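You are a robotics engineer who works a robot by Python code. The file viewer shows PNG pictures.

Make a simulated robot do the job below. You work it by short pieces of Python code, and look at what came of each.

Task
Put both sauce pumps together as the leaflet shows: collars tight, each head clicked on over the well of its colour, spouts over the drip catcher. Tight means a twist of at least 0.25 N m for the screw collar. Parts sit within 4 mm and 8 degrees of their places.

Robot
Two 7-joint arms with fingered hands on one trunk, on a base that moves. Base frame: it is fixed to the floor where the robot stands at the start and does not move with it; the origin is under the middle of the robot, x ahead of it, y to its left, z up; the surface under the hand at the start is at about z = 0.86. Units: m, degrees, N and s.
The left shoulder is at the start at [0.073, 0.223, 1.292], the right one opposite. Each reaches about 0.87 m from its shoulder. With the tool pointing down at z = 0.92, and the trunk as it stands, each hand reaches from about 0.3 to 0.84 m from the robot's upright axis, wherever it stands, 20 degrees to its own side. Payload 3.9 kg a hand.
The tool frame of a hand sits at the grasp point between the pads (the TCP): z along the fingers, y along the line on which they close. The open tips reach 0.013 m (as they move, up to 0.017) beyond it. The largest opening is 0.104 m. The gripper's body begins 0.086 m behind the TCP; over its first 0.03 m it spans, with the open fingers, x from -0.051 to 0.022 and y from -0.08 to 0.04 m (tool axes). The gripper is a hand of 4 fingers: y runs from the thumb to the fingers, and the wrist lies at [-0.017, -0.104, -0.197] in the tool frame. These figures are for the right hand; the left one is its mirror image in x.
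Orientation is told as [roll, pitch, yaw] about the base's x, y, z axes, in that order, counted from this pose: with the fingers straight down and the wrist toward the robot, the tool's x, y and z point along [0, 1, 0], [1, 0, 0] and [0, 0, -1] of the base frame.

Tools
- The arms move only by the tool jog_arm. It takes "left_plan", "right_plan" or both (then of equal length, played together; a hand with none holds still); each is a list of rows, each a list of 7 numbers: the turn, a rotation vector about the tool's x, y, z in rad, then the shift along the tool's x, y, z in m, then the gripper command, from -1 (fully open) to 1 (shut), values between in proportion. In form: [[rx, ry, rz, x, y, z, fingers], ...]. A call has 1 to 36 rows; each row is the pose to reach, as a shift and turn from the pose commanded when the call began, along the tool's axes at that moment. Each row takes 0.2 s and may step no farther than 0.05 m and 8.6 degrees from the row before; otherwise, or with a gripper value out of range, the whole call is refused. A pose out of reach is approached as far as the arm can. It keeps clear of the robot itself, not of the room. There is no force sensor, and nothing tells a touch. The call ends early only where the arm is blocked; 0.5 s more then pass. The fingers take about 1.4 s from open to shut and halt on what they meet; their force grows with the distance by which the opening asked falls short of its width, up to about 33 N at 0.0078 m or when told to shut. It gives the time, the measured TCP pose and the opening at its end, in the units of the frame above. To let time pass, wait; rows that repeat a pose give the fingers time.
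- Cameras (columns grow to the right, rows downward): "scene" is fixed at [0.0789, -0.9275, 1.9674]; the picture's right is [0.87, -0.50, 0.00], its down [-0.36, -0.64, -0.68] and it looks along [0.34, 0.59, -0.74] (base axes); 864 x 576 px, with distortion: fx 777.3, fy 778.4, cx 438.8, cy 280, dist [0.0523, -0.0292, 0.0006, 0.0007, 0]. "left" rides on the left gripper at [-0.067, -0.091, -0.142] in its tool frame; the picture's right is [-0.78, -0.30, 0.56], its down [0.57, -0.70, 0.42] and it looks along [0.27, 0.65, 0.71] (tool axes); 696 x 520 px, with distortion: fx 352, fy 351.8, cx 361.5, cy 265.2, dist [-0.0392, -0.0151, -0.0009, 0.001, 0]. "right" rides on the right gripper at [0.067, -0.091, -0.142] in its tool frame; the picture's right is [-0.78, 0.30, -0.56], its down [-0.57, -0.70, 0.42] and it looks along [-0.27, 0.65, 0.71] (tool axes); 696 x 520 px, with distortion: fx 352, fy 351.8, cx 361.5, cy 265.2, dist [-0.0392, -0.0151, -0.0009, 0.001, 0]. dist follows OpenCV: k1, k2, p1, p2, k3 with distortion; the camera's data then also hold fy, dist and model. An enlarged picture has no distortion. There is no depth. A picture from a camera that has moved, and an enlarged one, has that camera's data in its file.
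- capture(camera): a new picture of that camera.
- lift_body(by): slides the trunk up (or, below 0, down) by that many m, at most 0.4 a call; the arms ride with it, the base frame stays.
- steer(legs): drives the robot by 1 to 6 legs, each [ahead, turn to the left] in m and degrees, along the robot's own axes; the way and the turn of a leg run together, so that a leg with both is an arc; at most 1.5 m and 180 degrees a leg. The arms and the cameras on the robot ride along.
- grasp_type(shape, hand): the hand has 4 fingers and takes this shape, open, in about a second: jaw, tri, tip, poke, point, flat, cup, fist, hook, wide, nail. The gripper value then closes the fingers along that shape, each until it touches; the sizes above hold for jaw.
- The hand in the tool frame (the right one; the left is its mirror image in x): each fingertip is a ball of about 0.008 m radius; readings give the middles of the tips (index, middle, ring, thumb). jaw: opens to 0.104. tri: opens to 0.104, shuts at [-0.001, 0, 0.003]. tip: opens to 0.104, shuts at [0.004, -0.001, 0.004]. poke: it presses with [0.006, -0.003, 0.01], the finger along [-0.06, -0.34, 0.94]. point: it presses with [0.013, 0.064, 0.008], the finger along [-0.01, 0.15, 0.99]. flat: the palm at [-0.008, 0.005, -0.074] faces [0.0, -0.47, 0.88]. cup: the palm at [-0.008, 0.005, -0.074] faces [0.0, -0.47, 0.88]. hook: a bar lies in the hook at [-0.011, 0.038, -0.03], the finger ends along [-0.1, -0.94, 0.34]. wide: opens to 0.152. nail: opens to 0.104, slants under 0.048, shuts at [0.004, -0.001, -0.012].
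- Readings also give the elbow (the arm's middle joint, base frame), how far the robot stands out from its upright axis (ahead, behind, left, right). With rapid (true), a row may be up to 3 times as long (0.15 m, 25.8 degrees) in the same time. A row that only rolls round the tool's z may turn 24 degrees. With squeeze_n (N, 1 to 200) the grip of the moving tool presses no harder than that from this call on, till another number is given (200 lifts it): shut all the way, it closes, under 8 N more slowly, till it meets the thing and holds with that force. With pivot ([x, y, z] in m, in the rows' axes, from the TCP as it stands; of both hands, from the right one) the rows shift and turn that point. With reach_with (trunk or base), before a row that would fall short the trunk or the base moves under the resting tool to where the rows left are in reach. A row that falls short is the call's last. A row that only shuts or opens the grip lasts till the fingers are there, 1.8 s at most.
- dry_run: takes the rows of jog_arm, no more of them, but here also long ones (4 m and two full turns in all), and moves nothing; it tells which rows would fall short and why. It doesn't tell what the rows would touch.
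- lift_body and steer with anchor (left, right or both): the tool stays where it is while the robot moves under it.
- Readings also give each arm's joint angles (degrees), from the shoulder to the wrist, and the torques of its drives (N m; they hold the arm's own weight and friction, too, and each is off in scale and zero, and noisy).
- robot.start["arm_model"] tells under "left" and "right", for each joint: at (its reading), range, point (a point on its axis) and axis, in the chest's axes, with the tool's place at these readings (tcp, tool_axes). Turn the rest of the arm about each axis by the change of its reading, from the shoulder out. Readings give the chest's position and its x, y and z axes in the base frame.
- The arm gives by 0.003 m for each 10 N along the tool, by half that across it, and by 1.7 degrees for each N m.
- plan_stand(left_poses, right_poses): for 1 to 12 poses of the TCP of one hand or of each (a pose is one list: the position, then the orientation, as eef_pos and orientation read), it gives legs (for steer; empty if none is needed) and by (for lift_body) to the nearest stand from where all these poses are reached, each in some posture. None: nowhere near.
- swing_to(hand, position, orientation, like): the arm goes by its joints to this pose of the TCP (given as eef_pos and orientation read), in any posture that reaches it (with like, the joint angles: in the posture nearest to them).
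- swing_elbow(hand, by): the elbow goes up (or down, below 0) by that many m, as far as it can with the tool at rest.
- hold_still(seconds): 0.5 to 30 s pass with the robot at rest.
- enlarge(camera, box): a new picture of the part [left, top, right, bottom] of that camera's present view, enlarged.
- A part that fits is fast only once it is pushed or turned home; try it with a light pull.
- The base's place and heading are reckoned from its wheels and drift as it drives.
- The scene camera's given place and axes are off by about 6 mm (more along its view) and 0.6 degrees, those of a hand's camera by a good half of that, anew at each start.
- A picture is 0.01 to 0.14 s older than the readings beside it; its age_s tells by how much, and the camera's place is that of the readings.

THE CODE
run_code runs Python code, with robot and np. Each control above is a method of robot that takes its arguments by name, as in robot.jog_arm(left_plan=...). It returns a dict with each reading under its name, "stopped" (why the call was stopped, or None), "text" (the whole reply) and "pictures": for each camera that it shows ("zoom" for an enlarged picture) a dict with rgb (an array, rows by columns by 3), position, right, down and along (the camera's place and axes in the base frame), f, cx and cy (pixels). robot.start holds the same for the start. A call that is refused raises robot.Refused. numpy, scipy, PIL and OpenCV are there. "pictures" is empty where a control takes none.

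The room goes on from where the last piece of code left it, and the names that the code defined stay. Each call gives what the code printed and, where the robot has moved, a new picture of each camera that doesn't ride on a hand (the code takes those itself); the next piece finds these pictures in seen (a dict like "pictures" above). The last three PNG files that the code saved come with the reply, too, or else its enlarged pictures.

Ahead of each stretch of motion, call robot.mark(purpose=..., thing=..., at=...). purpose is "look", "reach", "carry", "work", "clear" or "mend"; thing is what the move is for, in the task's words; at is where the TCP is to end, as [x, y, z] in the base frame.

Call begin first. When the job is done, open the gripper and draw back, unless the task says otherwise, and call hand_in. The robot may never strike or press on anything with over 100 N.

Request:
begin()

```text
The code runs in /workdir/runs/start0.
t: 0.0
left_eef_pos: [0.4408, 0.2363, 1.0991]
left_orientation: [0.0, -0.1, -0.2]
left_width: 0.1036
left_shape: jaw
left_fingertips: [[-0.012, 0.0586, 0.003], [0.0112, 0.0611, 0.0032], [0.0355, 0.0602, 0.0001], [-0.0004, -0.0594, 0.0002]]
left_joint angles: [7.4, 4.8, -5.4, 143.7, 0.3, -113.6, 9.0]
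left_joint torques: [7.82, 1.42, 0.65, 4.06, -0.34, 0.43, -0.24]
left_elbow: [0.1397, 0.2442, 1.0077]
right_eef_pos: [0.555, -0.2444, 1.1007]
right_orientation: [0.0, 0.1, 0.0]
right_width: 0.1036
right_shape: jaw
right_fingertips: [[0.0119, 0.0595, 0.0029], [-0.0106, 0.0597, 0.0037], [-0.0357, 0.059, -0.0009], [-0.0002, -0.0592, 0.0007]]
right_joint angles: [21.0, 45.0, -14.0, 125.7, 33.7, -93.6, 39.0]
right_joint torques: [11.62, 6.28, 6.43, 6.37, -1.07, 0.5, 0.06]
right_elbow: [0.1962, -0.4124, 1.1102]
trunk travel left (down, up): [-0.745, 0.195]
robot x, y, heading: [-0.0039, -0.0004, -0.1]
stands out: [0.633, 0.235, 0.296, 0.493]
chest position: [0.0009, -0.0004, 1.2917]
chest axes: [[1.0, 0.0, -0.0001], [0.0, 1.0, 0.0], [0.0001, 0.0, 1.0]]
at 0 s; pictures: scene
```

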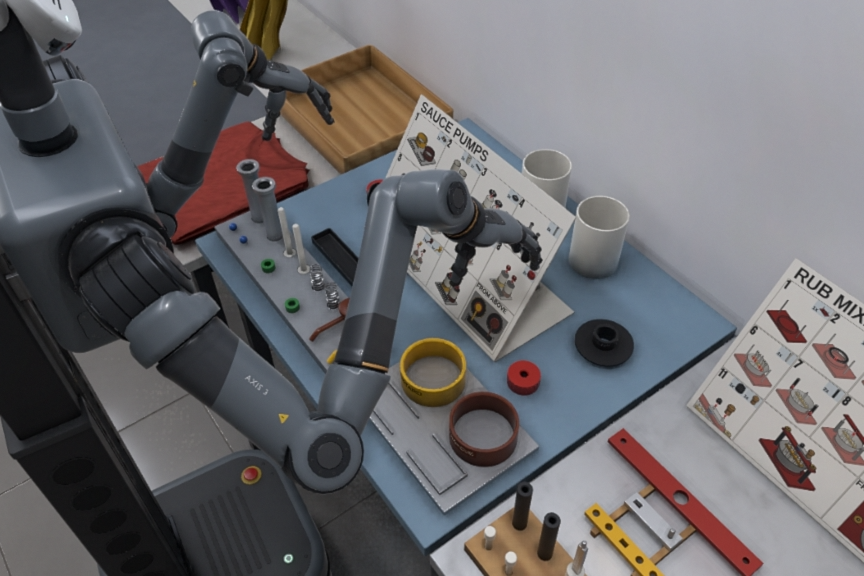

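```python
from PIL import Image
import json
print(robot.start.keys())
print(json.dumps(robot.start['arm_model'], default=lambda o: np.asarray(o).tolist()))
def save(p,name):
    Image.fromarray(np.asarray(p['rgb']).astype(np.uint8)).save(name)
r=robot.capture(camera='left'); L0=r['pictures']['left']; save(L0,'l0.png')
print({k:v for k,v in L0.items() if k!='rgb'})
r=robot.capture(camera='right'); R0=r['pictures']['right']; save(R0,'r0.png')
print({k:v for k,v in R0.items() if k!='rgb'})
r=robot.enlarge(camera='scene',box=[380,80,600,380]); save(r['pictures']['zoom'],'z0.png')
print(r['text'])
```

```text
dict_keys(['stopped', 'text', 't', 'left_eef_pos', 'left_orientation', 'left_width', 'left_shape', 'left_fingertips', 'left_joint angles', 'left_joint torques', 'left_elbow', 'right_eef_pos', 'right_orientation', 'right_width', 'right_shape', 'right_fingertips', 'right_joint angles', 'right_joint torques', 'right_elbow', 'trunk travel left (down, up)', 'robot x, y, heading', 'stands out', 'chest position', 'chest axes', 'pictures', 'arm_model'])
{"left": {"at": [7.37, 4.82, -5.41, 143.73, 0.29, -113.64, 9.03], "range": [[-66.0, 170.0], [-23.0, 147.0], [-147.0, 147.0], [2.0, 144.0], [-164.0, 164.0], [-115.0, 115.0], [-172.0, 172.0]], "point": [[0.0698, 0.1536, 0.0001], [0.0724, 0.2231, 0.0002], [0.0833, 0.2301, -0.0855], [0.1381, 0.2427, -0.2823], [0.2164, 0.2253, -0.2026], [0.3357, 0.2528, 0.0036], [0.3688, 0.2528, -0.0404]], "axis": [[0.0, -0.9554, -0.2955], [0.9917, -0.0379, 0.1228], [-0.1255, -0.0817, 0.9887], [-0.1209, -0.9879, -0.0969], [-0.4813, 0.1437, -0.8647], [-0.1253, -0.9876, -0.0944], [-0.6018, 0.0, 0.7987]], "slides": [false, false, false, false, false, false, false], "tcp": [0.4401, 0.236, -0.193], "tool_axes": [[-0.0001, 1.0, -0.0001], [1.0, 0.0001, 0.0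], [0.0, -0.0001, -1.0]]}, "right": {"at": [21.01, 45.02, -14.02, 125.74, 33.65, -93.59, 38.96], "range": [[-66.0, 170.0], [-23.0, 147.0], [-147.0, 147.0], [2.0, 144.0], [-164.0, 164.0], [-115.0, 115.0], [-172.0, 172.0]], "point": [[0.0698, -0.1535, 0.0001], [0.0772, -0.2226, 0.0014], [0.1047, -0.2824, -0.055], [0.1971, -0.4139, -0.1817], [0.2848, -0.3573, -0.1382], [0.4507, -0.2599, 0.0048], [0.4838, -0.2599, -0.0391]], "axis": [[0.0, -0.9553, 0.2956], [-0.9334, -0.106, -0.3427], [0.3172, -0.69, -0.6506], [0.0636, -0.6691, 0.7405], [0.5828, 0.6272, 0.5167], [0.5019, -0.7779, 0.3782], [0.6014, -0.0004, -0.799]], "slides": [false, false, false, false, false, false, false], "tcp": [0.5551, -0.2431, -0.1918], "tool_axes": [[0.0006, 1.0, -0.0001], [1.0, -0.0006, -0.0006], [-0.0006, -0.0001, -1.0]]}}
{'position': array([0.3505, 0.1688, 1.2424]), 'right': array([-0.2976, -0.7758, -0.5563]), 'down': array([-0.7018,  0.5729, -0.4234]), 'along': array([ 0.6471,  0.2644, -0.715 ]), 'f': 352.0, 'cx': 361.5, 'cy': 265.2, 'fy': 351.8, 'dist': array([-0.0392, -0.0151, -0.0009,  0.001 ,  0.    ]), 'model': 'radial', 'age_s': 0.077}
{'position': array([ 0.4661, -0.177 ,  1.2423]), 'right': array([ 0.2972, -0.7751,  0.5576]), 'down': array([-0.7017, -0.5733, -0.4231]), 'along': array([ 0.6476, -0.2656, -0.7142]), 'f': 352.0, 'cx': 361.5, 'cy': 265.2, 'fy': 351.8, 'dist': array([-0.0392, -0.0151, -0.0009,  0.001 ,  0.    ]), 'model': 'radial', 'age_s': 0.085}
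1.93 times; it has an f, cx and cy of its own
at 0 s; pictures: l0.png, r0.png, z0.png
```

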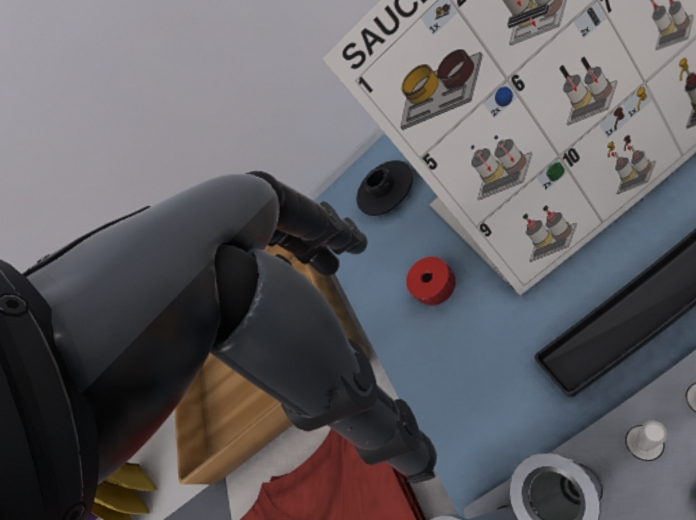

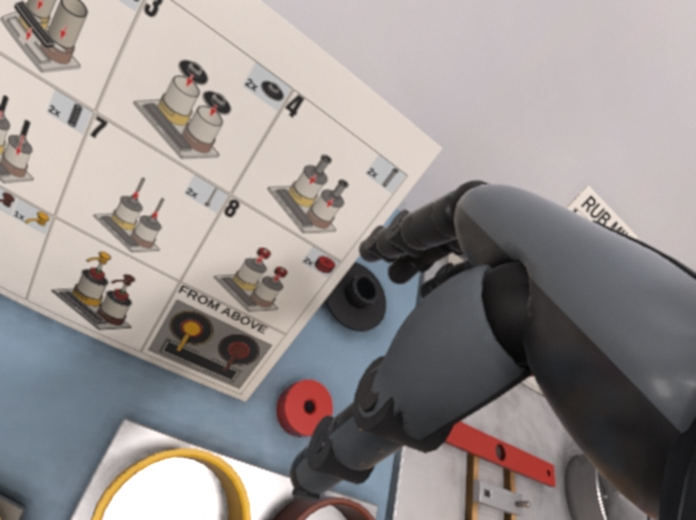

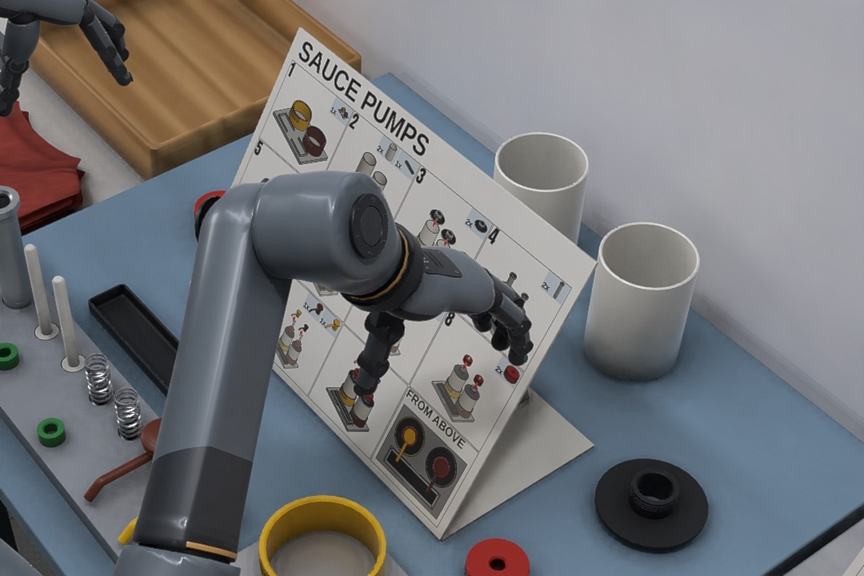

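```python
def zoom(cam,box,name):
    r=robot.enlarge(camera=cam,box=box); p=r['pictures']['zoom']; save(p,name); return p
zoom('left',[370,0,550,150],'a.png')
zoom('left',[450,30,660,190],'b.png')
zoom('left',[450,120,696,300],'c.png')
```

```text
at 0 s; pictures: a.png, b.png, c.png
```

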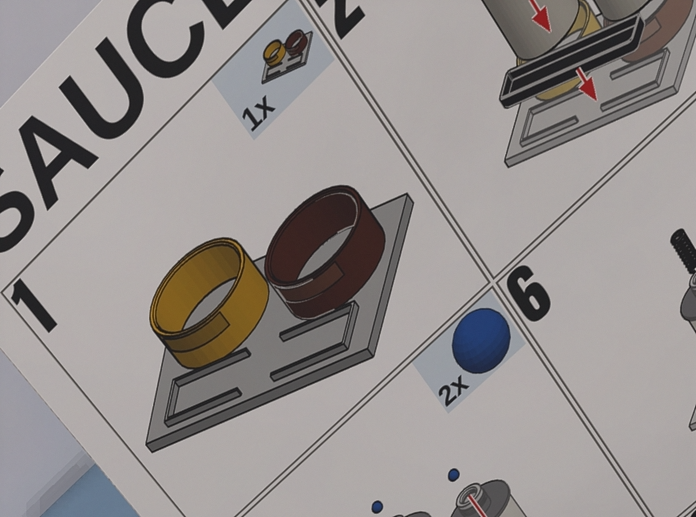

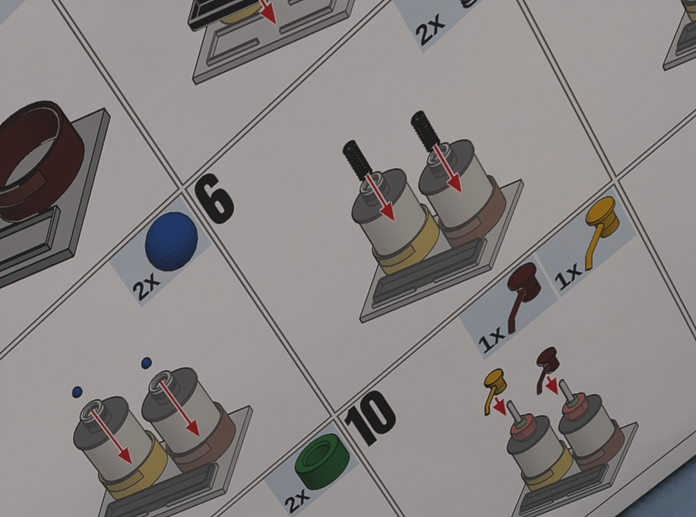

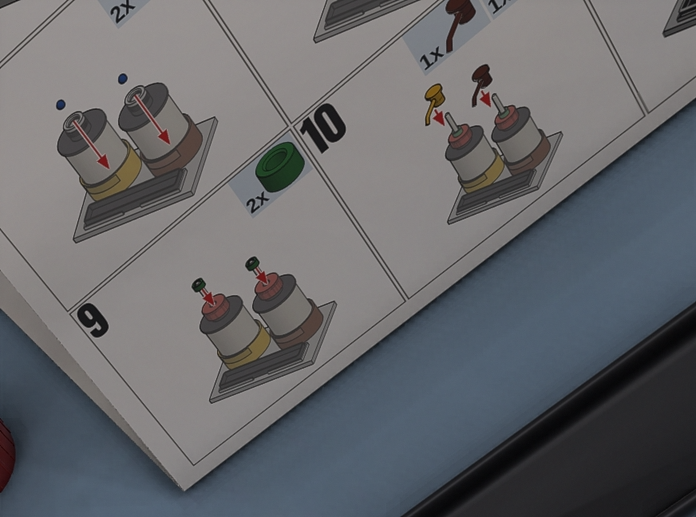

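```python
zoom('right',[0,0,250,190],'a.png')
zoom('right',[170,100,420,330],'b.png')
zoom('right',[0,170,290,400],'c.png')
```

```text
at 0 s; pictures: a.png, b.png, c.png
```

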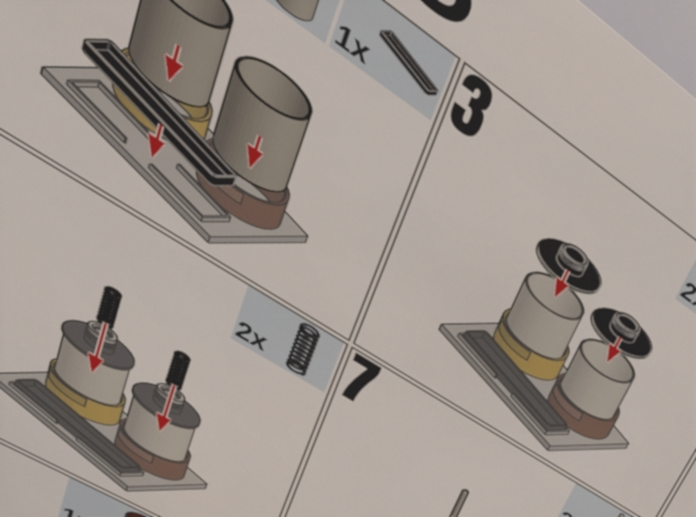

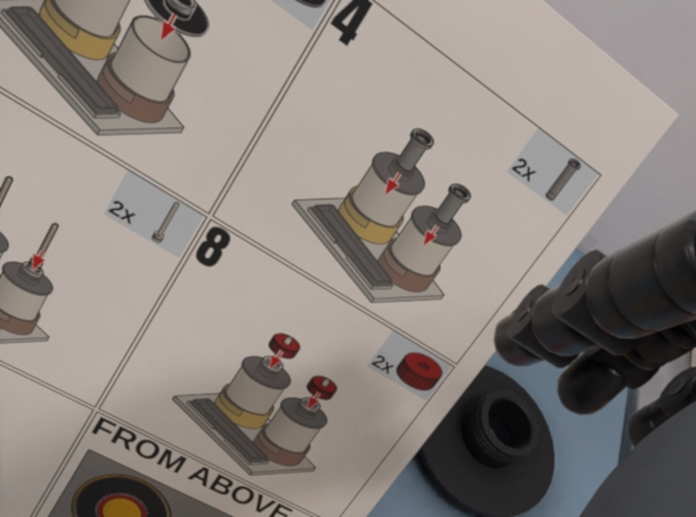

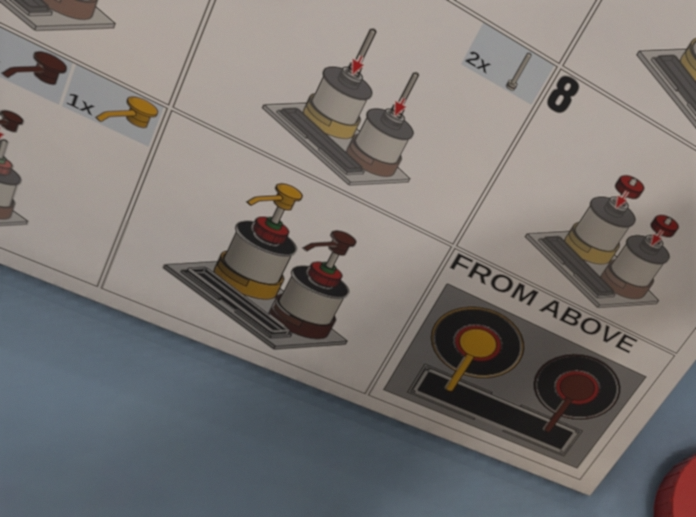

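```python
S0=robot.capture(camera='scene')['pictures']['scene']
print({k:v for k,v in S0.items() if k!='rgb'})
Z1=zoom('scene',[200,145,380,265],'a.png')
Z2=zoom('scene',[230,240,410,380],'b.png')
Z3=zoom('scene',[350,325,650,525],'c.png')
for Z in (Z1,Z2,Z3): print({k:v for k,v in Z.items() if k!='rgb'}, Z['rgb'].shape)
```

```text
{'position': array([ 0.0789, -0.9275,  1.9674]), 'right': array([ 0.8686, -0.4956,  0.    ]), 'down': array([-0.3644, -0.6387, -0.6777]), 'along': array([ 0.3359,  0.5886, -0.7353]), 'f': 777.3, 'cx': 438.8, 'cy': 280.0, 'fy': 778.4, 'dist': array([ 0.0523, -0.0292,  0.0006,  0.0007,  0.    ]), 'model': 'radial', 'age_s': 0.08}
{'position': array([ 0.0789, -0.9275,  1.9674]), 'right': array([ 0.8686, -0.4956,  0.    ]), 'down': array([-0.3644, -0.6387, -0.6777]), 'along': array([ 0.3359,  0.5886, -0.7353]), 'f': 3741.8, 'cx': 1145.8, 'cy': 647.9, 'age_s': 0.08} (576, 864, 3)
{'position': array([ 0.0789, -0.9275,  1.9674]), 'right': array([ 0.8686, -0.4956,  0.    ]), 'down': array([-0.3644, -0.6387, -0.6777]), 'along': array([ 0.3359,  0.5886, -0.7353]), 'f': 3205.4, 'cx': 920.5, 'cy': 164.7, 'age_s': 0.08} (576, 864, 3)
{'position': array([ 0.0789, -0.9275,  1.9674]), 'right': array([ 0.8686, -0.4956,  0.    ]), 'down': array([-0.3644, -0.6387, -0.6777]), 'along': array([ 0.3359,  0.5886, -0.7353]), 'f': 2246.3, 'cx': 256.4, 'cy': -128.2, 'age_s': 0.08} (576, 864, 3)
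at 0 s; pictures: a.png, b.png, c.png
```

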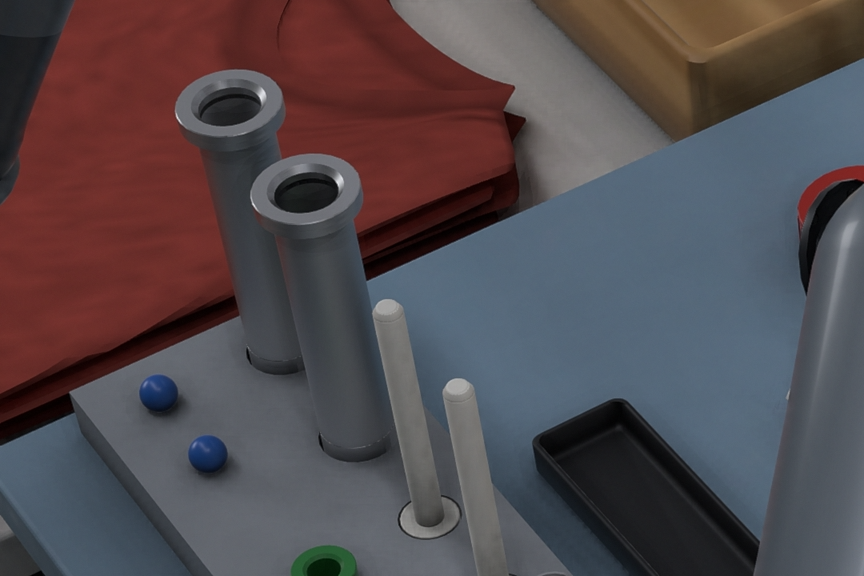

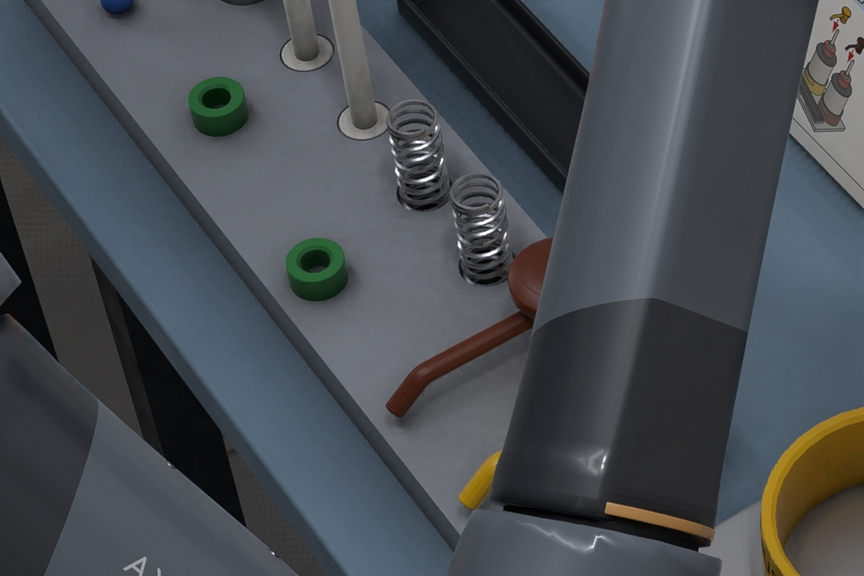

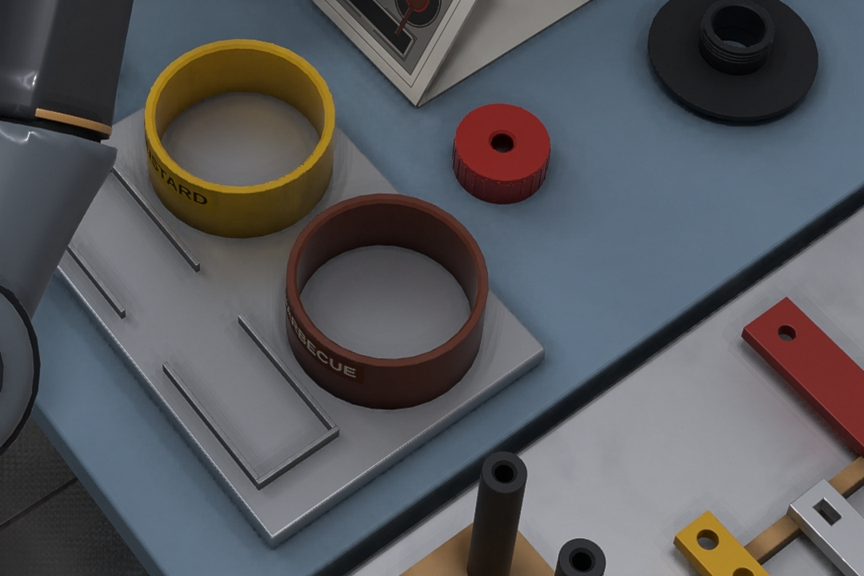

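```python
import cv2
from scipy.spatial.transform import Rotation as Rot
np.set_printoptions(precision=4,suppress=True,linewidth=160)
def Kof(p): return np.array([[p['f'],0,p['cx']],[0,p.get('fy',p['f']),p['cy']],[0,0,1.]])
def Dof(p): return np.asarray(p.get('dist',np.zeros(5)),float)
def Rof(p): return np.stack([p['right'],p['down'],p['along']],1)
def ray(p,uv):
    n=cv2.undistortPoints(np.array([[uv]],float),Kof(p),Dof(p))[0,0]
    d=Rof(p)@np.array([n[0],n[1],1.]); return np.asarray(p['position'],float), d/np.linalg.norm(d)
def onz(p,uv,z):
    o,d=ray(p,uv); return o+d*(z-o[2])/d[2]
def proj(p,X):
    X=np.atleast_2d(np.asarray(X,float)); Xc=(X-p['position'])@Rof(p)
    uv,_=cv2.projectPoints(Xc,np.zeros(3),np.zeros(3),Kof(p),Dof(p)); return uv[:,0,:].squeeze()
def tri(*obs):
    A=np.zeros((3,3));b=np.zeros(3);rs=[]
    for p,uv in obs:
        o,d=ray(p,uv);M=np.eye(3)-np.outer(d,d);A+=M;b+=M@o;rs.append((o,M))
    X=np.linalg.solve(A,b); return X,[float(np.linalg.norm(M@(X-o))) for o,M in rs]
print('collar R top', tri((Z3,(502,141)),(R0,(310,407))))
print('lid R top', tri((Z3,(738,22)),(R0,(364,288))))
print('leaflet corner', tri((Z3,(418,104)),(R0,(246,401))))
print('leaflet top R', tri((S0,(575,217)),(R0,(441,147))))
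print('leaflet top L', tri((S0,(421,95)),(L0,(324,57))))
print('barrel2 top', tri((Z1,(306,189)),(L0,(555,495))))
print('plunger top', tri((Z1,(388,308)),(L0,(654,432))))
print('tray corner', tri((Z1,(620,400)),(L0,(536,356))), tri((Z1,(535,440)),(L0,(571,394))))
for n,uv in dict(tl=(195,240),br=(428,553),fr=(737,329),fl=(467,119)).items(): print(n,onz(S0,uv,0.86))
```

```text
collar R top (array([ 0.5881, -0.3203,  0.8841]), [0.004155352143814271, 0.00415535214381414])
lid R top (array([ 0.7593, -0.324 ,  0.8918]), [0.0047224702656050305, 0.0047224702656052065])
leaflet corner (array([ 0.5679, -0.2606,  0.8646]), [0.004597712548968658, 0.00459771254896866])
leaflet top R (array([ 0.7189, -0.2425,  1.1247]), [0.00046004188536246006, 0.0004600418853623514])
leaflet top L (array([0.6668, 0.1702, 1.1277]), [0.00021959416408497148, 0.0002195941640849942])
barrel2 top (array([0.3496, 0.2047, 1.0183]), [0.0006166591870559955, 0.0006166591870559906])
plunger top (array([0.3563, 0.1466, 0.9987]), [0.000191915076236091, 0.00019191507623603178])
tray corner (array([0.4539, 0.177 , 0.8789]), [0.00019901740075319312, 0.00019901740075311468]) (array([0.4119, 0.1708, 0.8805]), [0.0009579298583446707, 0.000957929858344439])
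tl [0.2105 0.2993 0.86  ]
br [ 0.3033 -0.5024  0.86  ]
fr [ 0.9957 -0.4146  0.86  ]
fl [0.902  0.3792 0.86  ]
at 0 s; pictures: none, as the robot has not moved
```

```python
Z4=zoom('scene',[490,135,700,285],'a.png')
Z5=zoom('scene',[495,305,645,405],'b.png')
Z6=zoom('scene',[100,380,460,576],'c.png')
```

```text
at 0 s; pictures: a.png, b.png, c.png
```

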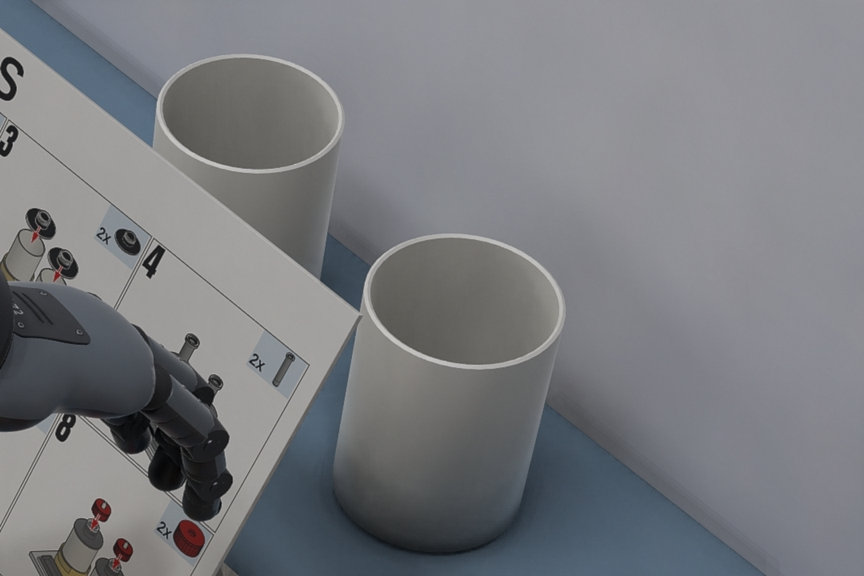

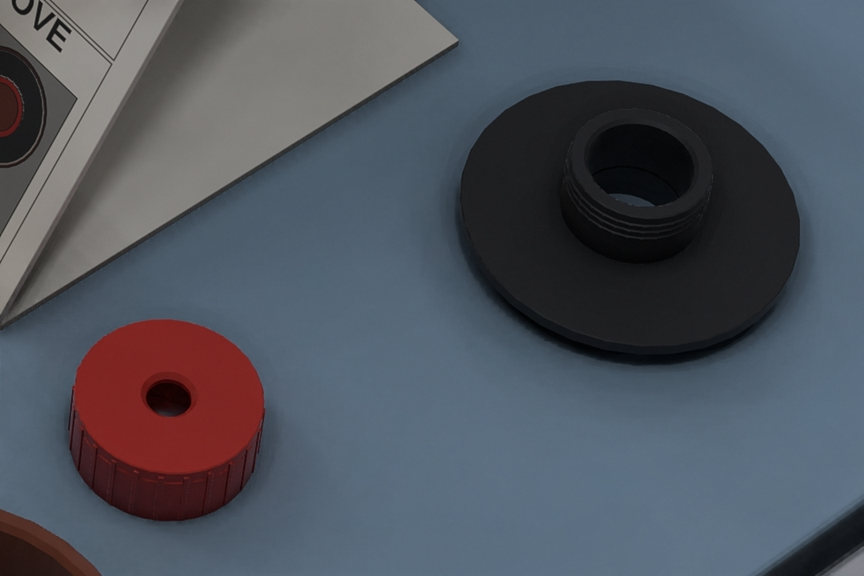

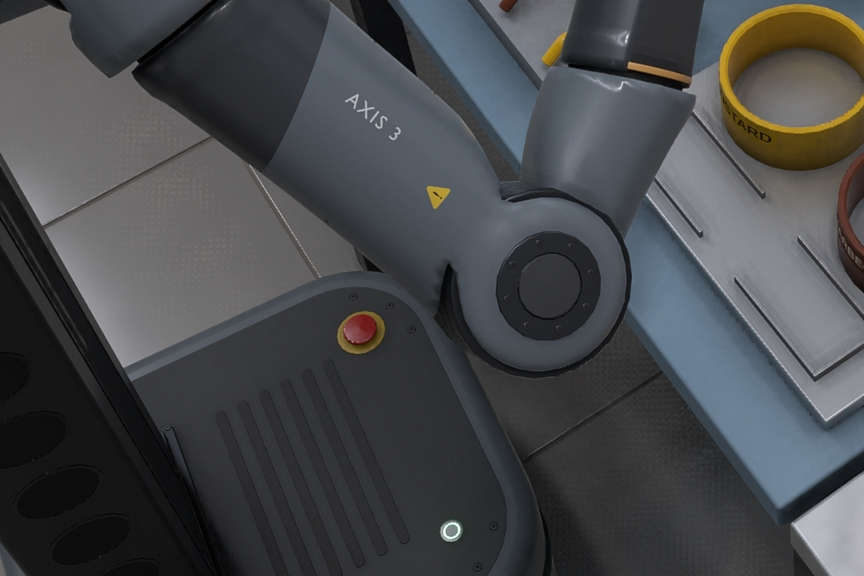

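```python
from scipy.optimize import least_squares
from PIL import ImageDraw
def circfit(p,uvs,z):
    P=np.array([onz(p,uv,z)[:2] for uv in uvs])
    A=np.c_[2*P,np.ones(len(P))]; s=np.linalg.lstsq(A,(P**2).sum(1),rcond=None)[0]
    r=np.sqrt(s[2]+s[0]**2+s[1]**2); return s[:2],r,np.abs(np.linalg.norm(P-s[:2],axis=1)-r).max()
def cylfit(p,top,bot,zb,same_r=True):
    def res(x):
        c=x[:2]; r=x[2]; zt=x[3]; rb=r if same_r else x[4]
        return np.r_[[np.linalg.norm(onz(p,u,zt)[:2]-c)-r for u in top],[np.linalg.norm(onz(p,u,zb)[:2]-c)-rb for u in bot]]
    c,r,_=circfit(p,top,zb+0.03)
    s=least_squares(res,[c[0],c[1],r,zb+0.03]+([] if same_r else [r])); return s.x,np.abs(s.fun).max()
def circ3(c,r,z,n=72):
    a=np.linspace(0,2*np.pi,n+1); return np.c_[c[0]+r*np.cos(a),c[1]+r*np.sin(a),np.full(n+1,z)]
def overlay(p,curves,name,scale=1,box=None,gain=1.0,col=None):
    im=Image.fromarray(np.clip(np.asarray(p['rgb']).astype(float)*gain,0,255).astype(np.uint8))
    ox=oy=0
    if box: im=im.crop(box); ox,oy=box[:2]
    if scale!=1: im=im.resize((int(im.width*scale),int(im.height*scale)),Image.BICUBIC)
    d=ImageDraw.Draw(im); cols=col or [(0,255,0),(255,0,255),(0,255,255),(255,128,0),(255,255,0),(255,0,0)]
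    for i,C in enumerate(curves):
        uv=np.atleast_2d(proj(p,C)); uv=(uv-[ox,oy]+0.5)*scale-0.5
        if len(uv)==1: u,v=uv[0]; d.line([u-4,v,u+4,v],fill=cols[i%len(cols)]); d.line([u,v-4,u,v+4],fill=cols[i%len(cols)])
        else: d.line([tuple(x) for x in uv],fill=cols[i%len(cols)])
    im.save(name)
print('jarR',cylfit(Z4,[(362,295),(450,233),(566,310),(478,370),(390,343),(540,265)],[(333,490),(365,533),(440,555),(500,538),(520,512)],0.86))
print('jarL top .99',circfit(Z4,[(156,105),(243,53),(345,118),(255,174),(185,153)],0.99))
print('wellY',cylfit(Z3,[(145,110),(238,39),(335,120),(243,194),(172,168),(305,62)],[(160,200),(200,229),(245,237),(300,219),(326,190)],0.872))
print('wellB',cylfit(Z3,[(287,270),(383,194),(489,280),(392,368),(315,337),(455,216)],[(300,360),(340,397),(390,409),(450,392),(476,360)],0.872))
print('collar',cylfit(Z5,[(73,388),(168,319),(264,400),(170,475),(105,455),(230,340)],[(70,450),(100,497),(165,521),(225,503),(255,465)],0.86))
print('lid disc',circfit(Z5,[(460,195),(605,80),(801,230),(650,350),(520,302),(740,125)],0.872))
print('lid neck',circfit(Z5,[(566,160),(635,108),(714,175),(645,220)],0.892), circfit(Z5,[(586,160),(638,124),(697,168),(645,207)],0.892))
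for n,uv in dict(a=(273,540),b=(543,350),c=(262,487),d=(338,432),e=(164,366),f=(240,317),g=(198,268),h=(123,316)).items(): print(n,onz(Z3,uv,0.874))
print('base corner bottom',onz(Z3,(273,549),0.86),onz(Z3,(543,362),0.86))
print('rack corner',onz(Z1,(70,393),0.885),onz(Z1,(76,425),0.86))
print('base front', onz(Z6,(365,272),0.3), onz(Z6,(530,500),0.3))
```

```text
jarR (array([ 0.874 , -0.1485,  0.0488,  0.9881]), np.float64(0.0006952533005956871))
jarL top .99 (array([0.8656, 0.0186]), np.float64(0.04869442778246775), np.float64(0.0003257697098770704))
wellY (array([ 0.4563, -0.2471,  0.0549,  0.9163]), np.float64(0.001027229182144325))
wellB (array([ 0.4729, -0.3833,  0.0553,  0.9155]), np.float64(0.0007831209651789142))
collar (array([ 0.5931, -0.3198,  0.0284,  0.8827]), np.float64(0.0006840621624600862))
lid disc (array([ 0.7614, -0.3264]), np.float64(0.05242418957926736), np.float64(0.0005831764583549282))
lid neck (array([ 0.763, -0.324]), np.float64(0.02224761557573253), np.float64(0.0002530353764403394)) (array([ 0.7631, -0.3248]), np.float64(0.01658360201450211), np.float64(0.0002841838145132558))
a [ 0.3519 -0.4666  0.874 ]
b [ 0.5378 -0.4434  0.874 ]
c [ 0.3618 -0.4378  0.874 ]
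d [ 0.4133 -0.4302  0.874 ]
e [ 0.3509 -0.3483  0.874 ]
f [ 0.4025 -0.342   0.874 ]
g [ 0.3974 -0.3022  0.874 ]
h [ 0.3459 -0.309   0.874 ]
base corner bottom [ 0.3529 -0.465   0.86  ] [ 0.5393 -0.4435  0.86  ]
rack corner [0.2532 0.2891 0.885 ] [0.253  0.2969 0.86  ]
base front [0.1736 0.1459 0.3   ] [ 0.2209 -0.1545  0.3   ]
at 0 s; pictures: none, as the robot has not moved
```

```python
p=robot.enlarge(camera='scene',box=[120,220,390,576])['pictures']['zoom']; Z7=p
overlay(p,[],'a.png',gain=2.0)
ZL1=zoom('left',[330,140,490,320],'b.png')
overlay(robot.enlarge(camera='left',box=[500,220,696,520])['pictures']['zoom'],[],'c.png',gain=1.6)
print(Z7['rgb'].shape)
print('lid L',onz(L0,(377,177),0.892),'collar L',onz(L0,(427,277),0.8827))
```

```text
(576, 864, 3)
lid L [0.7989 0.2166 0.892 ] collar L [0.5959 0.2289 0.8827]
at 0 s; pictures: a.png, b.png, c.png
```

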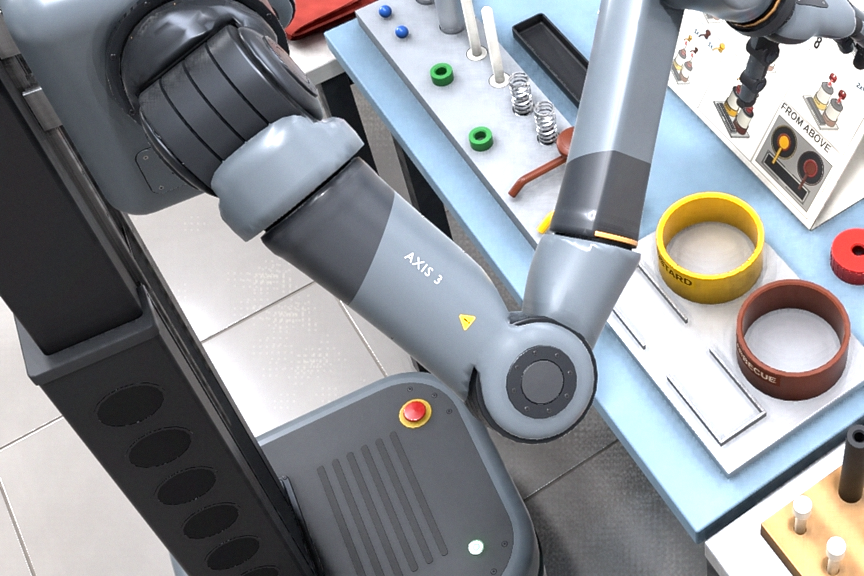

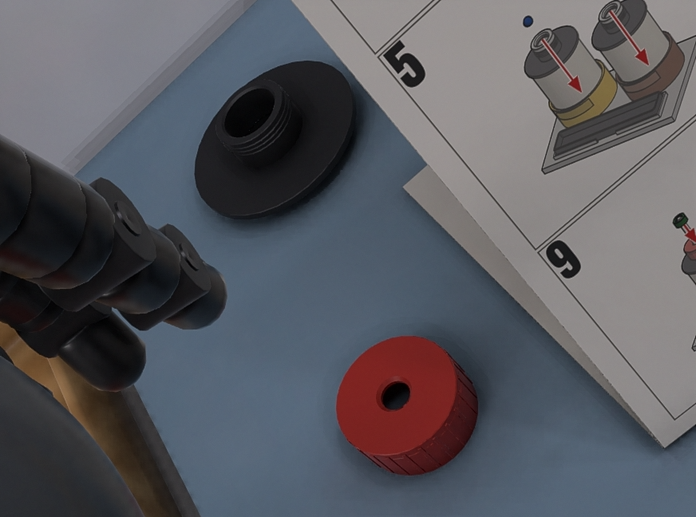

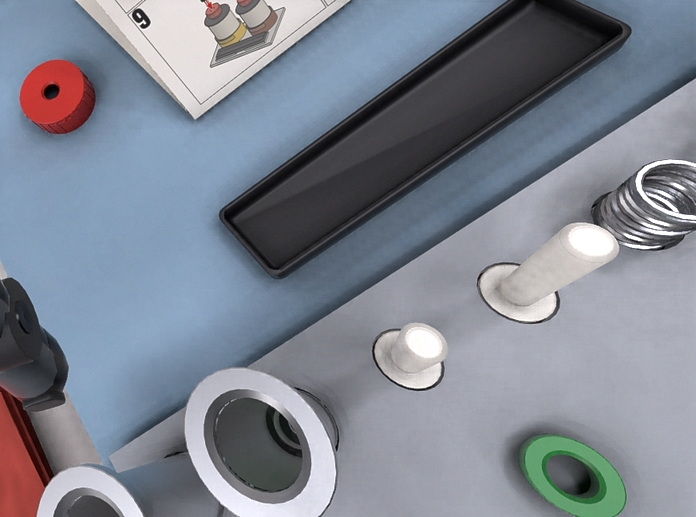

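```python
print('leg foot',onz(Z7,(414,366),0.0), 'leg upper', [onz(Z7,(397,165),z) for z in (0.5,0.6,0.7)])
for z in (0.2,0.25,0.3): print(z,[onz(Z7,uv,z)[:2] for uv in [(262,437),(385,378),(430,378),(470,410),(525,510)]])
AM=robot.start['arm_model']
def fk(side,q):
    m=AM[side]; T=np.eye(4); pts=[]
    for i in range(7):
        a=np.array(m['axis'][i],float);a/=np.linalg.norm(a);p=np.array(m['point'][i])
        pts.append((T@np.r_[p,1])[:3])
        Rm=Rot.from_rotvec(a*np.radians(q[i]-m['at'][i])).as_matrix();Ti=np.eye(4);Ti[:3,:3]=Rm;Ti[:3,3]=p-Rm@p;T=T@Ti
    tcp=(T@np.r_[m['tcp'],1])[:3]; Rt=T[:3,:3]@np.array(m['tool_axes']).T
    return tcp,Rt,np.array(pts)
R_ref=np.array([[0,1,0],[1,0,0],[0,0,-1.]]).T
def Rrpy(rpy): return Rot.from_euler('xyz',rpy,degrees=True).as_matrix()@R_ref
def rpyR(Rm): return Rot.from_matrix(Rm@R_ref.T).as_euler('xyz',degrees=True)
for nm,side,P in [('jarR','right',[0.874,-0.1485,0.965]),('jarL','left',[0.866,0.0186,0.965]),('jarL','right',[0.866,0.0186,0.965]),('lidR','right',[0.763,-0.324,0.885]),('lidL','left',[0.799,0.2166,0.885])]:
    for yaw in ([0,30,60] if side=='right' else [0,-30,-60]):
        kw={side+'_poses':[P+[0,0,yaw]]}
        r=robot.plan_stand(**kw); print(nm,side,yaw,r['text'])
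```

```text
leg foot [0.1892 0.3549 0.    ] leg upper [array([0.2604, 0.3676, 0.5   ]), array([0.2481, 0.2794, 0.6   ]), array([0.2357, 0.1911, 0.7   ])]
0.2 [array([-0.0663,  0.2224]), array([0.1307, 0.2268]), array([0.1923, 0.1916]), array([0.2258, 0.1082]), array([ 0.2342, -0.0827])]
0.25 [array([-0.0621,  0.1899]), array([0.1293, 0.1941]), array([0.1891, 0.16  ]), array([0.2217, 0.0789]), array([ 0.2298, -0.1066])]
0.3 [array([-0.058 ,  0.1574]), array([0.1278, 0.1615]), array([0.1859, 0.1283]), array([0.2175, 0.0496]), array([ 0.2254, -0.1305])]
jarR right 0 legs: [[0.225, 0.0]]
by: 0.0
jarR right 30 legs: [[0.225, 0.0]]
by: 0.0
jarR right 60 legs: [[0.225, 0.0], [0.0, 15.0]]
by: 0.0
jarL left 0 legs: [[0.0, -18.4], [0.2372, 0.0], [0.0, 18.4]]
by: 0.0
jarL left -30 legs: [[0.0, -18.4], [0.2372, 0.0], [0.0, 18.4]]
by: 0.0
jarL left -60 legs: [[0.225, 0.0], [0.0, -15.0]]
by: 0.0
jarL right 0 legs: [[0.225, 0.0]]
by: -0.1
jarL right 30 legs: [[0.225, 0.0]]
by: -0.1
jarL right 60 legs: [[0.225, 0.0], [0.0, 15.0]]
by: 0.0
lidR right 0 legs: [[0.15, 0.0]]
by: 0.0
lidR right 30 legs: [[0.0, -26.6], [0.1677, 0.0], [0.0, 26.6]]
by: 0.0
lidR right 60 legs: [[0.225, 0.0]]
by: 0.0
lidL left 0 legs: [[0.15, 0.0]]
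by: 0.0
lidL left -30 legs: [[0.15, 0.0]]
by: -0.1
lidL left -60 legs: [[0.225, 0.0]]
by: 0.0
at 0 s; pictures: scene
```

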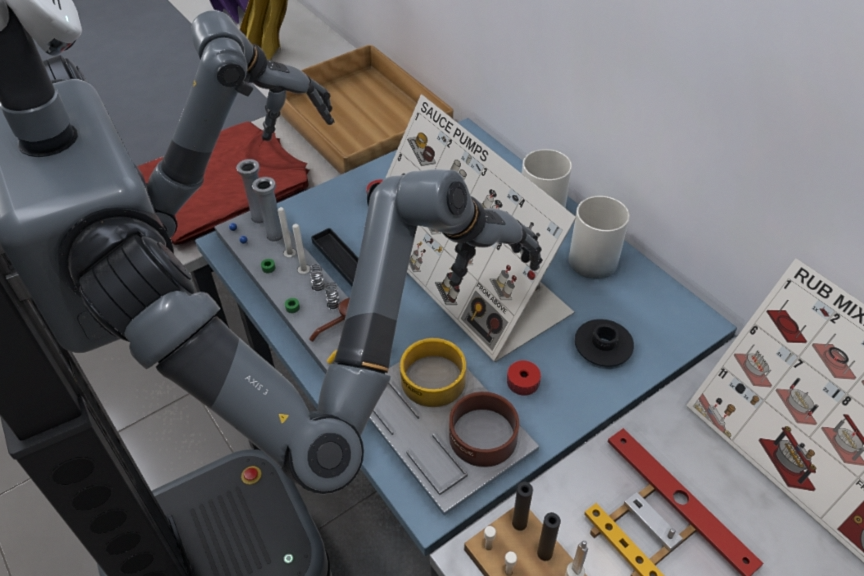

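```python
ZL2=robot.enlarge(camera='left',box=[500,220,696,520])['pictures']['zoom']
for n,uv in dict(a=(219,211),b=(277,279),c=(633,30)).items(): print('tray',n,onz(ZL2,uv,0.879))
print('pl2 top',tri((Z1,(458,387)),(ZL2,(591,241))))
print('pl1 top',tri((Z1,(388,307)),(ZL2,(425,341))))
print('pl1 disc',tri((Z1,(429,517)),(ZL2,(408,359))))
print('pl2 disc',tri((Z2,(362,121)),(ZL2,(518,293))))
print('spring1 top',tri((Z2,(413,117)),(ZL2,(680,188))))
print('ring1',tri((Z2,(216,97)),(ZL2,(573,472))))
print('barrel2',tri((Z1,(306,189)),(ZL2,(260,440))))
zs=0.942
print('spring2',onz(Z2,(477,192),zs),'ring2',onz(Z2,(315,259),0.893),'barrel1',onz(Z1,(230,104),1.018))
print('balls',onz(Z1,(158,392),0.888),onz(Z1,(208,453),0.888))
print('head brown',onz(Z2,(548,268),0.92),'tip',onz(Z2,(396,410),0.89))
ZH1=zoom('scene',[190,5,380,145],'a.png')
ZH2=zoom('scene',[380,160,560,300],'b.png')
overlay(ZH1,[L0['position'],robot.start['left_eef_pos']],'a.png',gain=1.5)
overlay(ZH2,[R0['position'],robot.start['right_eef_pos']],'b.png',gain=1.5)
```

```text
tray a [0.455  0.1771 0.879 ]
tray b [0.409 0.173 0.879]
tray c [ 0.4353 -0.0318  0.879 ]
pl2 top (array([0.3623, 0.0915, 0.9994]), [0.00032193053956970446, 0.00032193053956971156])
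pl1 top (array([0.3562, 0.1459, 0.9998]), [0.00018423201832283158, 0.0001842320183227646])
pl1 disc (array([0.3556, 0.146 , 0.8853]), [0.0004580843908007835, 0.0004580843908007143])
pl2 disc (array([0.3612, 0.0915, 0.8852]), [0.00015408500012692702, 0.000154085000126855])
spring1 top (array([0.369 , 0.037 , 0.9335]), [0.000448009589826872, 0.0004480095898269142])
ring1 (array([0.3052, 0.1262, 0.8989]), [1.2586403333705989e-05, 1.2586403333835031e-05])
barrel2 (array([0.3493, 0.2044, 1.0186]), [0.00032056051421971174, 0.000320560514219647])
spring2 [ 0.3731 -0.0257  0.942 ] ring2 [0.3081 0.0163 0.893 ] barrel1 [0.3417 0.2693 1.018 ]
balls [0.285  0.2681 0.888 ] [0.2904 0.223  0.888 ]
head brown [ 0.3877 -0.0621  0.92  ] tip [ 0.3059 -0.0778  0.89  ]
at 0 s; pictures: a.png, b.png
```

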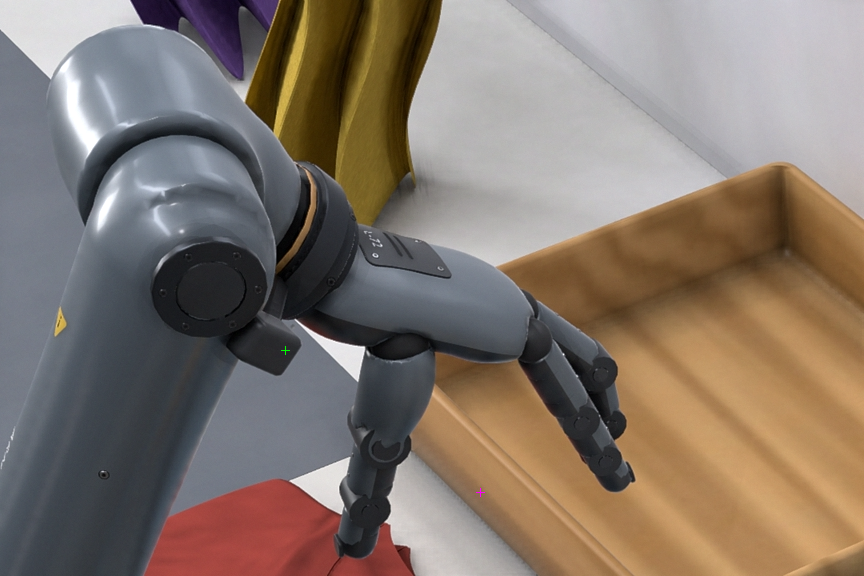

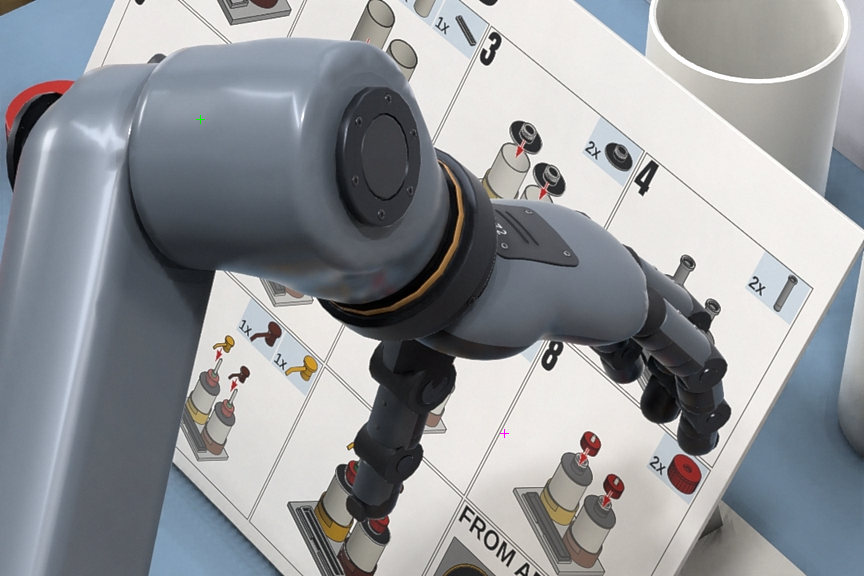

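```python
from scipy.spatial.transform import Slerp
LAST=dict(robot.start); LOG=[]
CMD={s:dict(p=np.array(LAST[s+'_eef_pos'],float),R=Rrpy([0,0,0]),g=-1.0) for s in ('left','right')}
WMAX={'left':0.104,'right':0.104}
def upd(r):
    for k,v in r.items():
        if k not in ('pictures',): LAST[k]=v
    return r
def sync(sides=('left','right')):
    for s in sides:
        CMD[s]['p']=np.array(LAST[s+'_eef_pos'],float); CMD[s]['R']=Rrpy(LAST[s+'_orientation'])
def gof(side,w): return float(np.clip(1-2*w/WMAX[side],-1,1))
def W(p=None,o=None,w=None,v=0.04,b=0.04,a=7.5): return dict(p=p,o=o,w=w,v=v,b=b,a=a)
def dense(side,wps,start=None):
    c=start or CMD[side]; P=[c['p'].copy()];Rs=[c['R'].copy()];G=[c['g']];V=[];B=[0];A=[]
    for w in wps:
        P.append(P[-1].copy() if w['p'] is None else np.array(w['p'],float))
        o=w['o']; Rs.append(Rs[-1].copy() if o is None else (Rrpy(o) if np.ndim(o)==1 else np.array(o)))
        G.append(G[-1] if w['w'] is None else gof(side,w['w'])); V.append(w['v']);B.append(w['b']);A.append(w['a'])
    n=len(wps); P=np.array(P); sl=Slerp(np.arange(n+1),Rot.from_matrix(np.array(Rs)))
    u=np.linspace(0,n,200*n+1); pos=np.stack([np.interp(u,np.arange(n+1),P[:,k]) for k in range(3)],1)
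    Ls=np.linalg.norm(np.diff(P,axis=0),axis=1)
    for i in range(1,n):
        if B[i]<=0 or Ls[i-1]<1e-6 or Ls[i]<1e-6: continue
        f0=min(B[i]/Ls[i-1],0.5);f1=min(B[i]/Ls[i],0.5); a=P[i]+(P[i-1]-P[i])*f0; b=P[i]+(P[i+1]-P[i])*f1
        m=(u>=i-f0)&(u<=i+f1); t=np.where(u[m]<i,0.5-0.5*(i-u[m])/f0,0.5+0.5*(u[m]-i)/f1)[:,None]
        pos[m]=(1-t)**2*a+2*t*(1-t)*P[i]+t**2*b
    rs=sl(u); g=np.interp(u,np.arange(n+1),G); seg=np.minimum(u[:-1].astype(int),n-1)
    dt=np.maximum.reduce([np.linalg.norm(np.diff(pos,axis=0),axis=1)/np.array(V)[seg],
        np.degrees((rs[:-1].inv()*rs[1:]).magnitude())/np.array(A)[seg],np.abs(np.diff(g))/0.28,np.full(len(seg),1e-6)])
    return u,pos,sl,g,np.r_[0,np.cumsum(dt)]
def sample(D,N=None):
    u,pos,sl,g,T=D; ease=1.0 if T[-1]>2.5 else 0.0
    n0=max(1,int(np.ceil(T[-1]+ease-1e-3))); N=N or n0
    wts=np.ones(N)
    if ease: wts[0]=0.5; wts[-1]=0.5
    tt=np.cumsum(wts)/wts.sum()*T[-1]; uu=np.clip(np.interp(tt,T,u),0,u[-1])
    return [(np.array([np.interp(x,u,pos[:,k]) for k in range(3)]),sl(x).as_matrix(),float(np.interp(x,u,g))) for x in uu]
def torows(side,poses):
    c=CMD[side]; return [list(map(float,np.r_[Rot.from_matrix(c['R'].T@Rm).as_rotvec(),c['R'].T@(p-c['p']),np.clip(g,-1,1)])) for p,Rm,g in poses]
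def plan(left=None,right=None):
    Ds={s:dense(s,w) for s,w in (('left',left),('right',right)) if w}
    N=max(len(sample(D)) for D in Ds.values()); return {s:sample(D,N) for s,D in Ds.items()},N
def stat(sides=('left','right')):
    for s in sides:
        e=np.array(LAST[s+'_eef_pos'])-CMD[s]['p']; er=np.degrees(Rot.from_matrix(Rrpy(LAST[s+'_orientation'])@CMD[s]['R'].T).as_rotvec())
        print(s,'pos',LAST[s+'_eef_pos'],'o',LAST[s+'_orientation'],'w',LAST[s+'_width'],'err mm',np.round(e*1e3,1),'deg',np.round(er,1))
        print('   q',LAST[s+'_joint angles'],'elbow',LAST[s+'_elbow'],'tau',LAST[s+'_joint torques'])
    print('t',LAST['t'],'chest',LAST['chest position'],'base',LAST['robot x, y, heading'],'stopped',LAST['stopped'])
def play(PL,N,quiet=False,**kw):
    nch=int(np.ceil(N/36)); edges=np.linspace(0,N,nch+1).round().astype(int)
    for i0,i1 in zip(edges[:-1],edges[1:]):
        r=upd(robot.jog_arm(**{s+'_plan':torows(s,PL[s][i0:i1]) for s in PL},**kw))
        for s in PL:
            p,Rm,g=PL[s][i1-1]; CMD[s].update(p=p.copy(),R=Rm.copy(),g=g)
            LOG.append((s,r['t'],p.copy(),Rm.copy(),r[s+'_eef_pos'],r[s+'_orientation'],r[s+'_joint angles'],r[s+'_joint torques'],r['chest position']))
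        if r['stopped']:
            print('STOPPED',r['text']); sync(PL.keys()); raise RuntimeError('stopped')
    if not quiet: stat(PL.keys())
    return r
def go(left=None,right=None,quiet=False,**kw):
    PL,N=plan(left,right); return play(PL,N,quiet,**kw)
def dry(left=None,right=None):
    PL,N=plan(left,right); idx=np.unique(np.linspace(0,N-1,min(N,36)).round().astype(int))
    r=robot.dry_run(**{s+'_plan':torows(s,[PL[s][i] for i in idx]) for s in PL}); print(N,'rows:',r['text']); return r
def grip(side,w,sq=None,n=1,quiet=False):
    c=CMD[side]; kw={} if sq is None else dict(squeeze_n=sq)
    r=play({side:[(c['p'],c['R'],gof(side,w))]*n},n,True,**kw)
    if not quiet: stat([side]); print('   tips',LAST[side+'_fingertips'])
    return r
def shape(side,sh):
    r=upd(robot.grasp_type(shape=sh,hand=side)); CMD[side]['g']=-1.0; WMAX[side]=0.152 if sh=='wide' else 0.104
    print(sh,r[side+'_width'],r[side+'_fingertips']); return r
TY=7.1; U=np.array([np.cos(np.radians(TY)),np.sin(np.radians(TY)),0]); Vv=np.array([-U[1],U[0],0]); Zv=np.array([0,0,1.])
tray=np.array([0.445,0.073,0.88])
robot.mark(purpose='reach',thing='drip catcher',at=[0.446,0.065,0.88])
shape('right','tri')
r=dry(right=[W([0.46,0.0,1.04],[8,3,TY],0.066),W([0.452,0.06,0.96],[8,3,TY]),W([0.446,0.065,0.88])])
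print(r.keys())
```

```text
tri 0.1037 [[0.0119, 0.0595, 0.0029], [-0.0106, 0.0597, 0.0037], [-0.0299, -0.0067, -0.051], [-0.0002, -0.0592, 0.0007]]
13 rows: every row is in reach
right fingertips at the last pose, as now bent (base frame): [[0.503, 0.086, 0.875], [0.507, 0.063, 0.871], [0.446, 0.029, 0.926], [0.387, 0.059, 0.882]]
dict_keys(['stopped', 'text', 'every row is in reach', 'right fingertips at the last pose, as now bent (base frame)', 'pictures'])
at 1 s; pictures: scene
```

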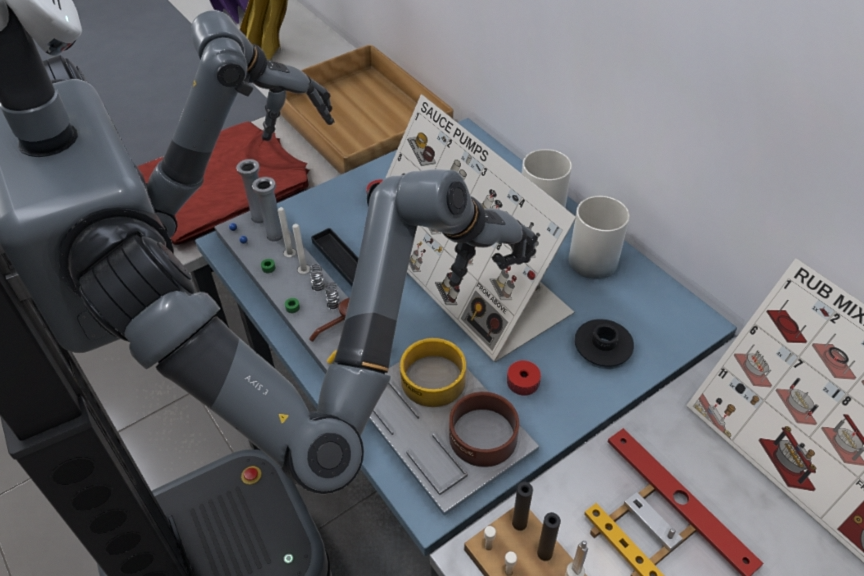

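```python
go(right=[W([0.48,-0.05,1.06],[6,2,TY],0.075),W([0.452,0.060,0.975],[8,3,TY],0.066)])
print(LAST['right_fingertips'])
PICS=[]
def cap(cam,name=None):
    r=robot.capture(camera=cam); p=r['pictures'][cam]; p['cam']=cam; p['t']=LAST['t']
    if cam!='scene': p['cmd']=(CMD[cam]['p'].copy(),CMD[cam]['R'].copy()); p['tips']=np.array(LAST[cam+'_fingertips']); p['eef']=(np.array(LAST[cam+'_eef_pos']),Rrpy(LAST[cam+'_orientation']))
    PICS.append(p)
    if name: save(p,name)
    return p
R1=cap('right','a.png'); S1=cap('scene'); L1=cap('left','b.png')
```

```text
right pos [0.4534, 0.0617, 0.9742] o [7.9, 3.1, 6.9] w 0.0675 err mm [ 1.4  1.7 -0.8] deg [-0.1  0.1 -0.2]
   q [25.9, 19.7, -58.0, 118.5, 5.7, -90.3, 66.6] elbow [0.2195, -0.2868, 1.0503] tau [9.86, -1.61, 4.71, 8.61, -1.3, 0.44, 0.0]
t 3.4 chest [0.0009, -0.0001, 1.2919] base [-0.0039, -0.0004, -0.1] stopped None
[[0.0108, 0.041, 0.0042], [-0.0107, 0.0408, 0.0037], [-0.0304, -0.0069, -0.0541], [-0.0006, -0.0415, 0.0028]]
at 3 s; pictures: scene, a.png, b.png
```

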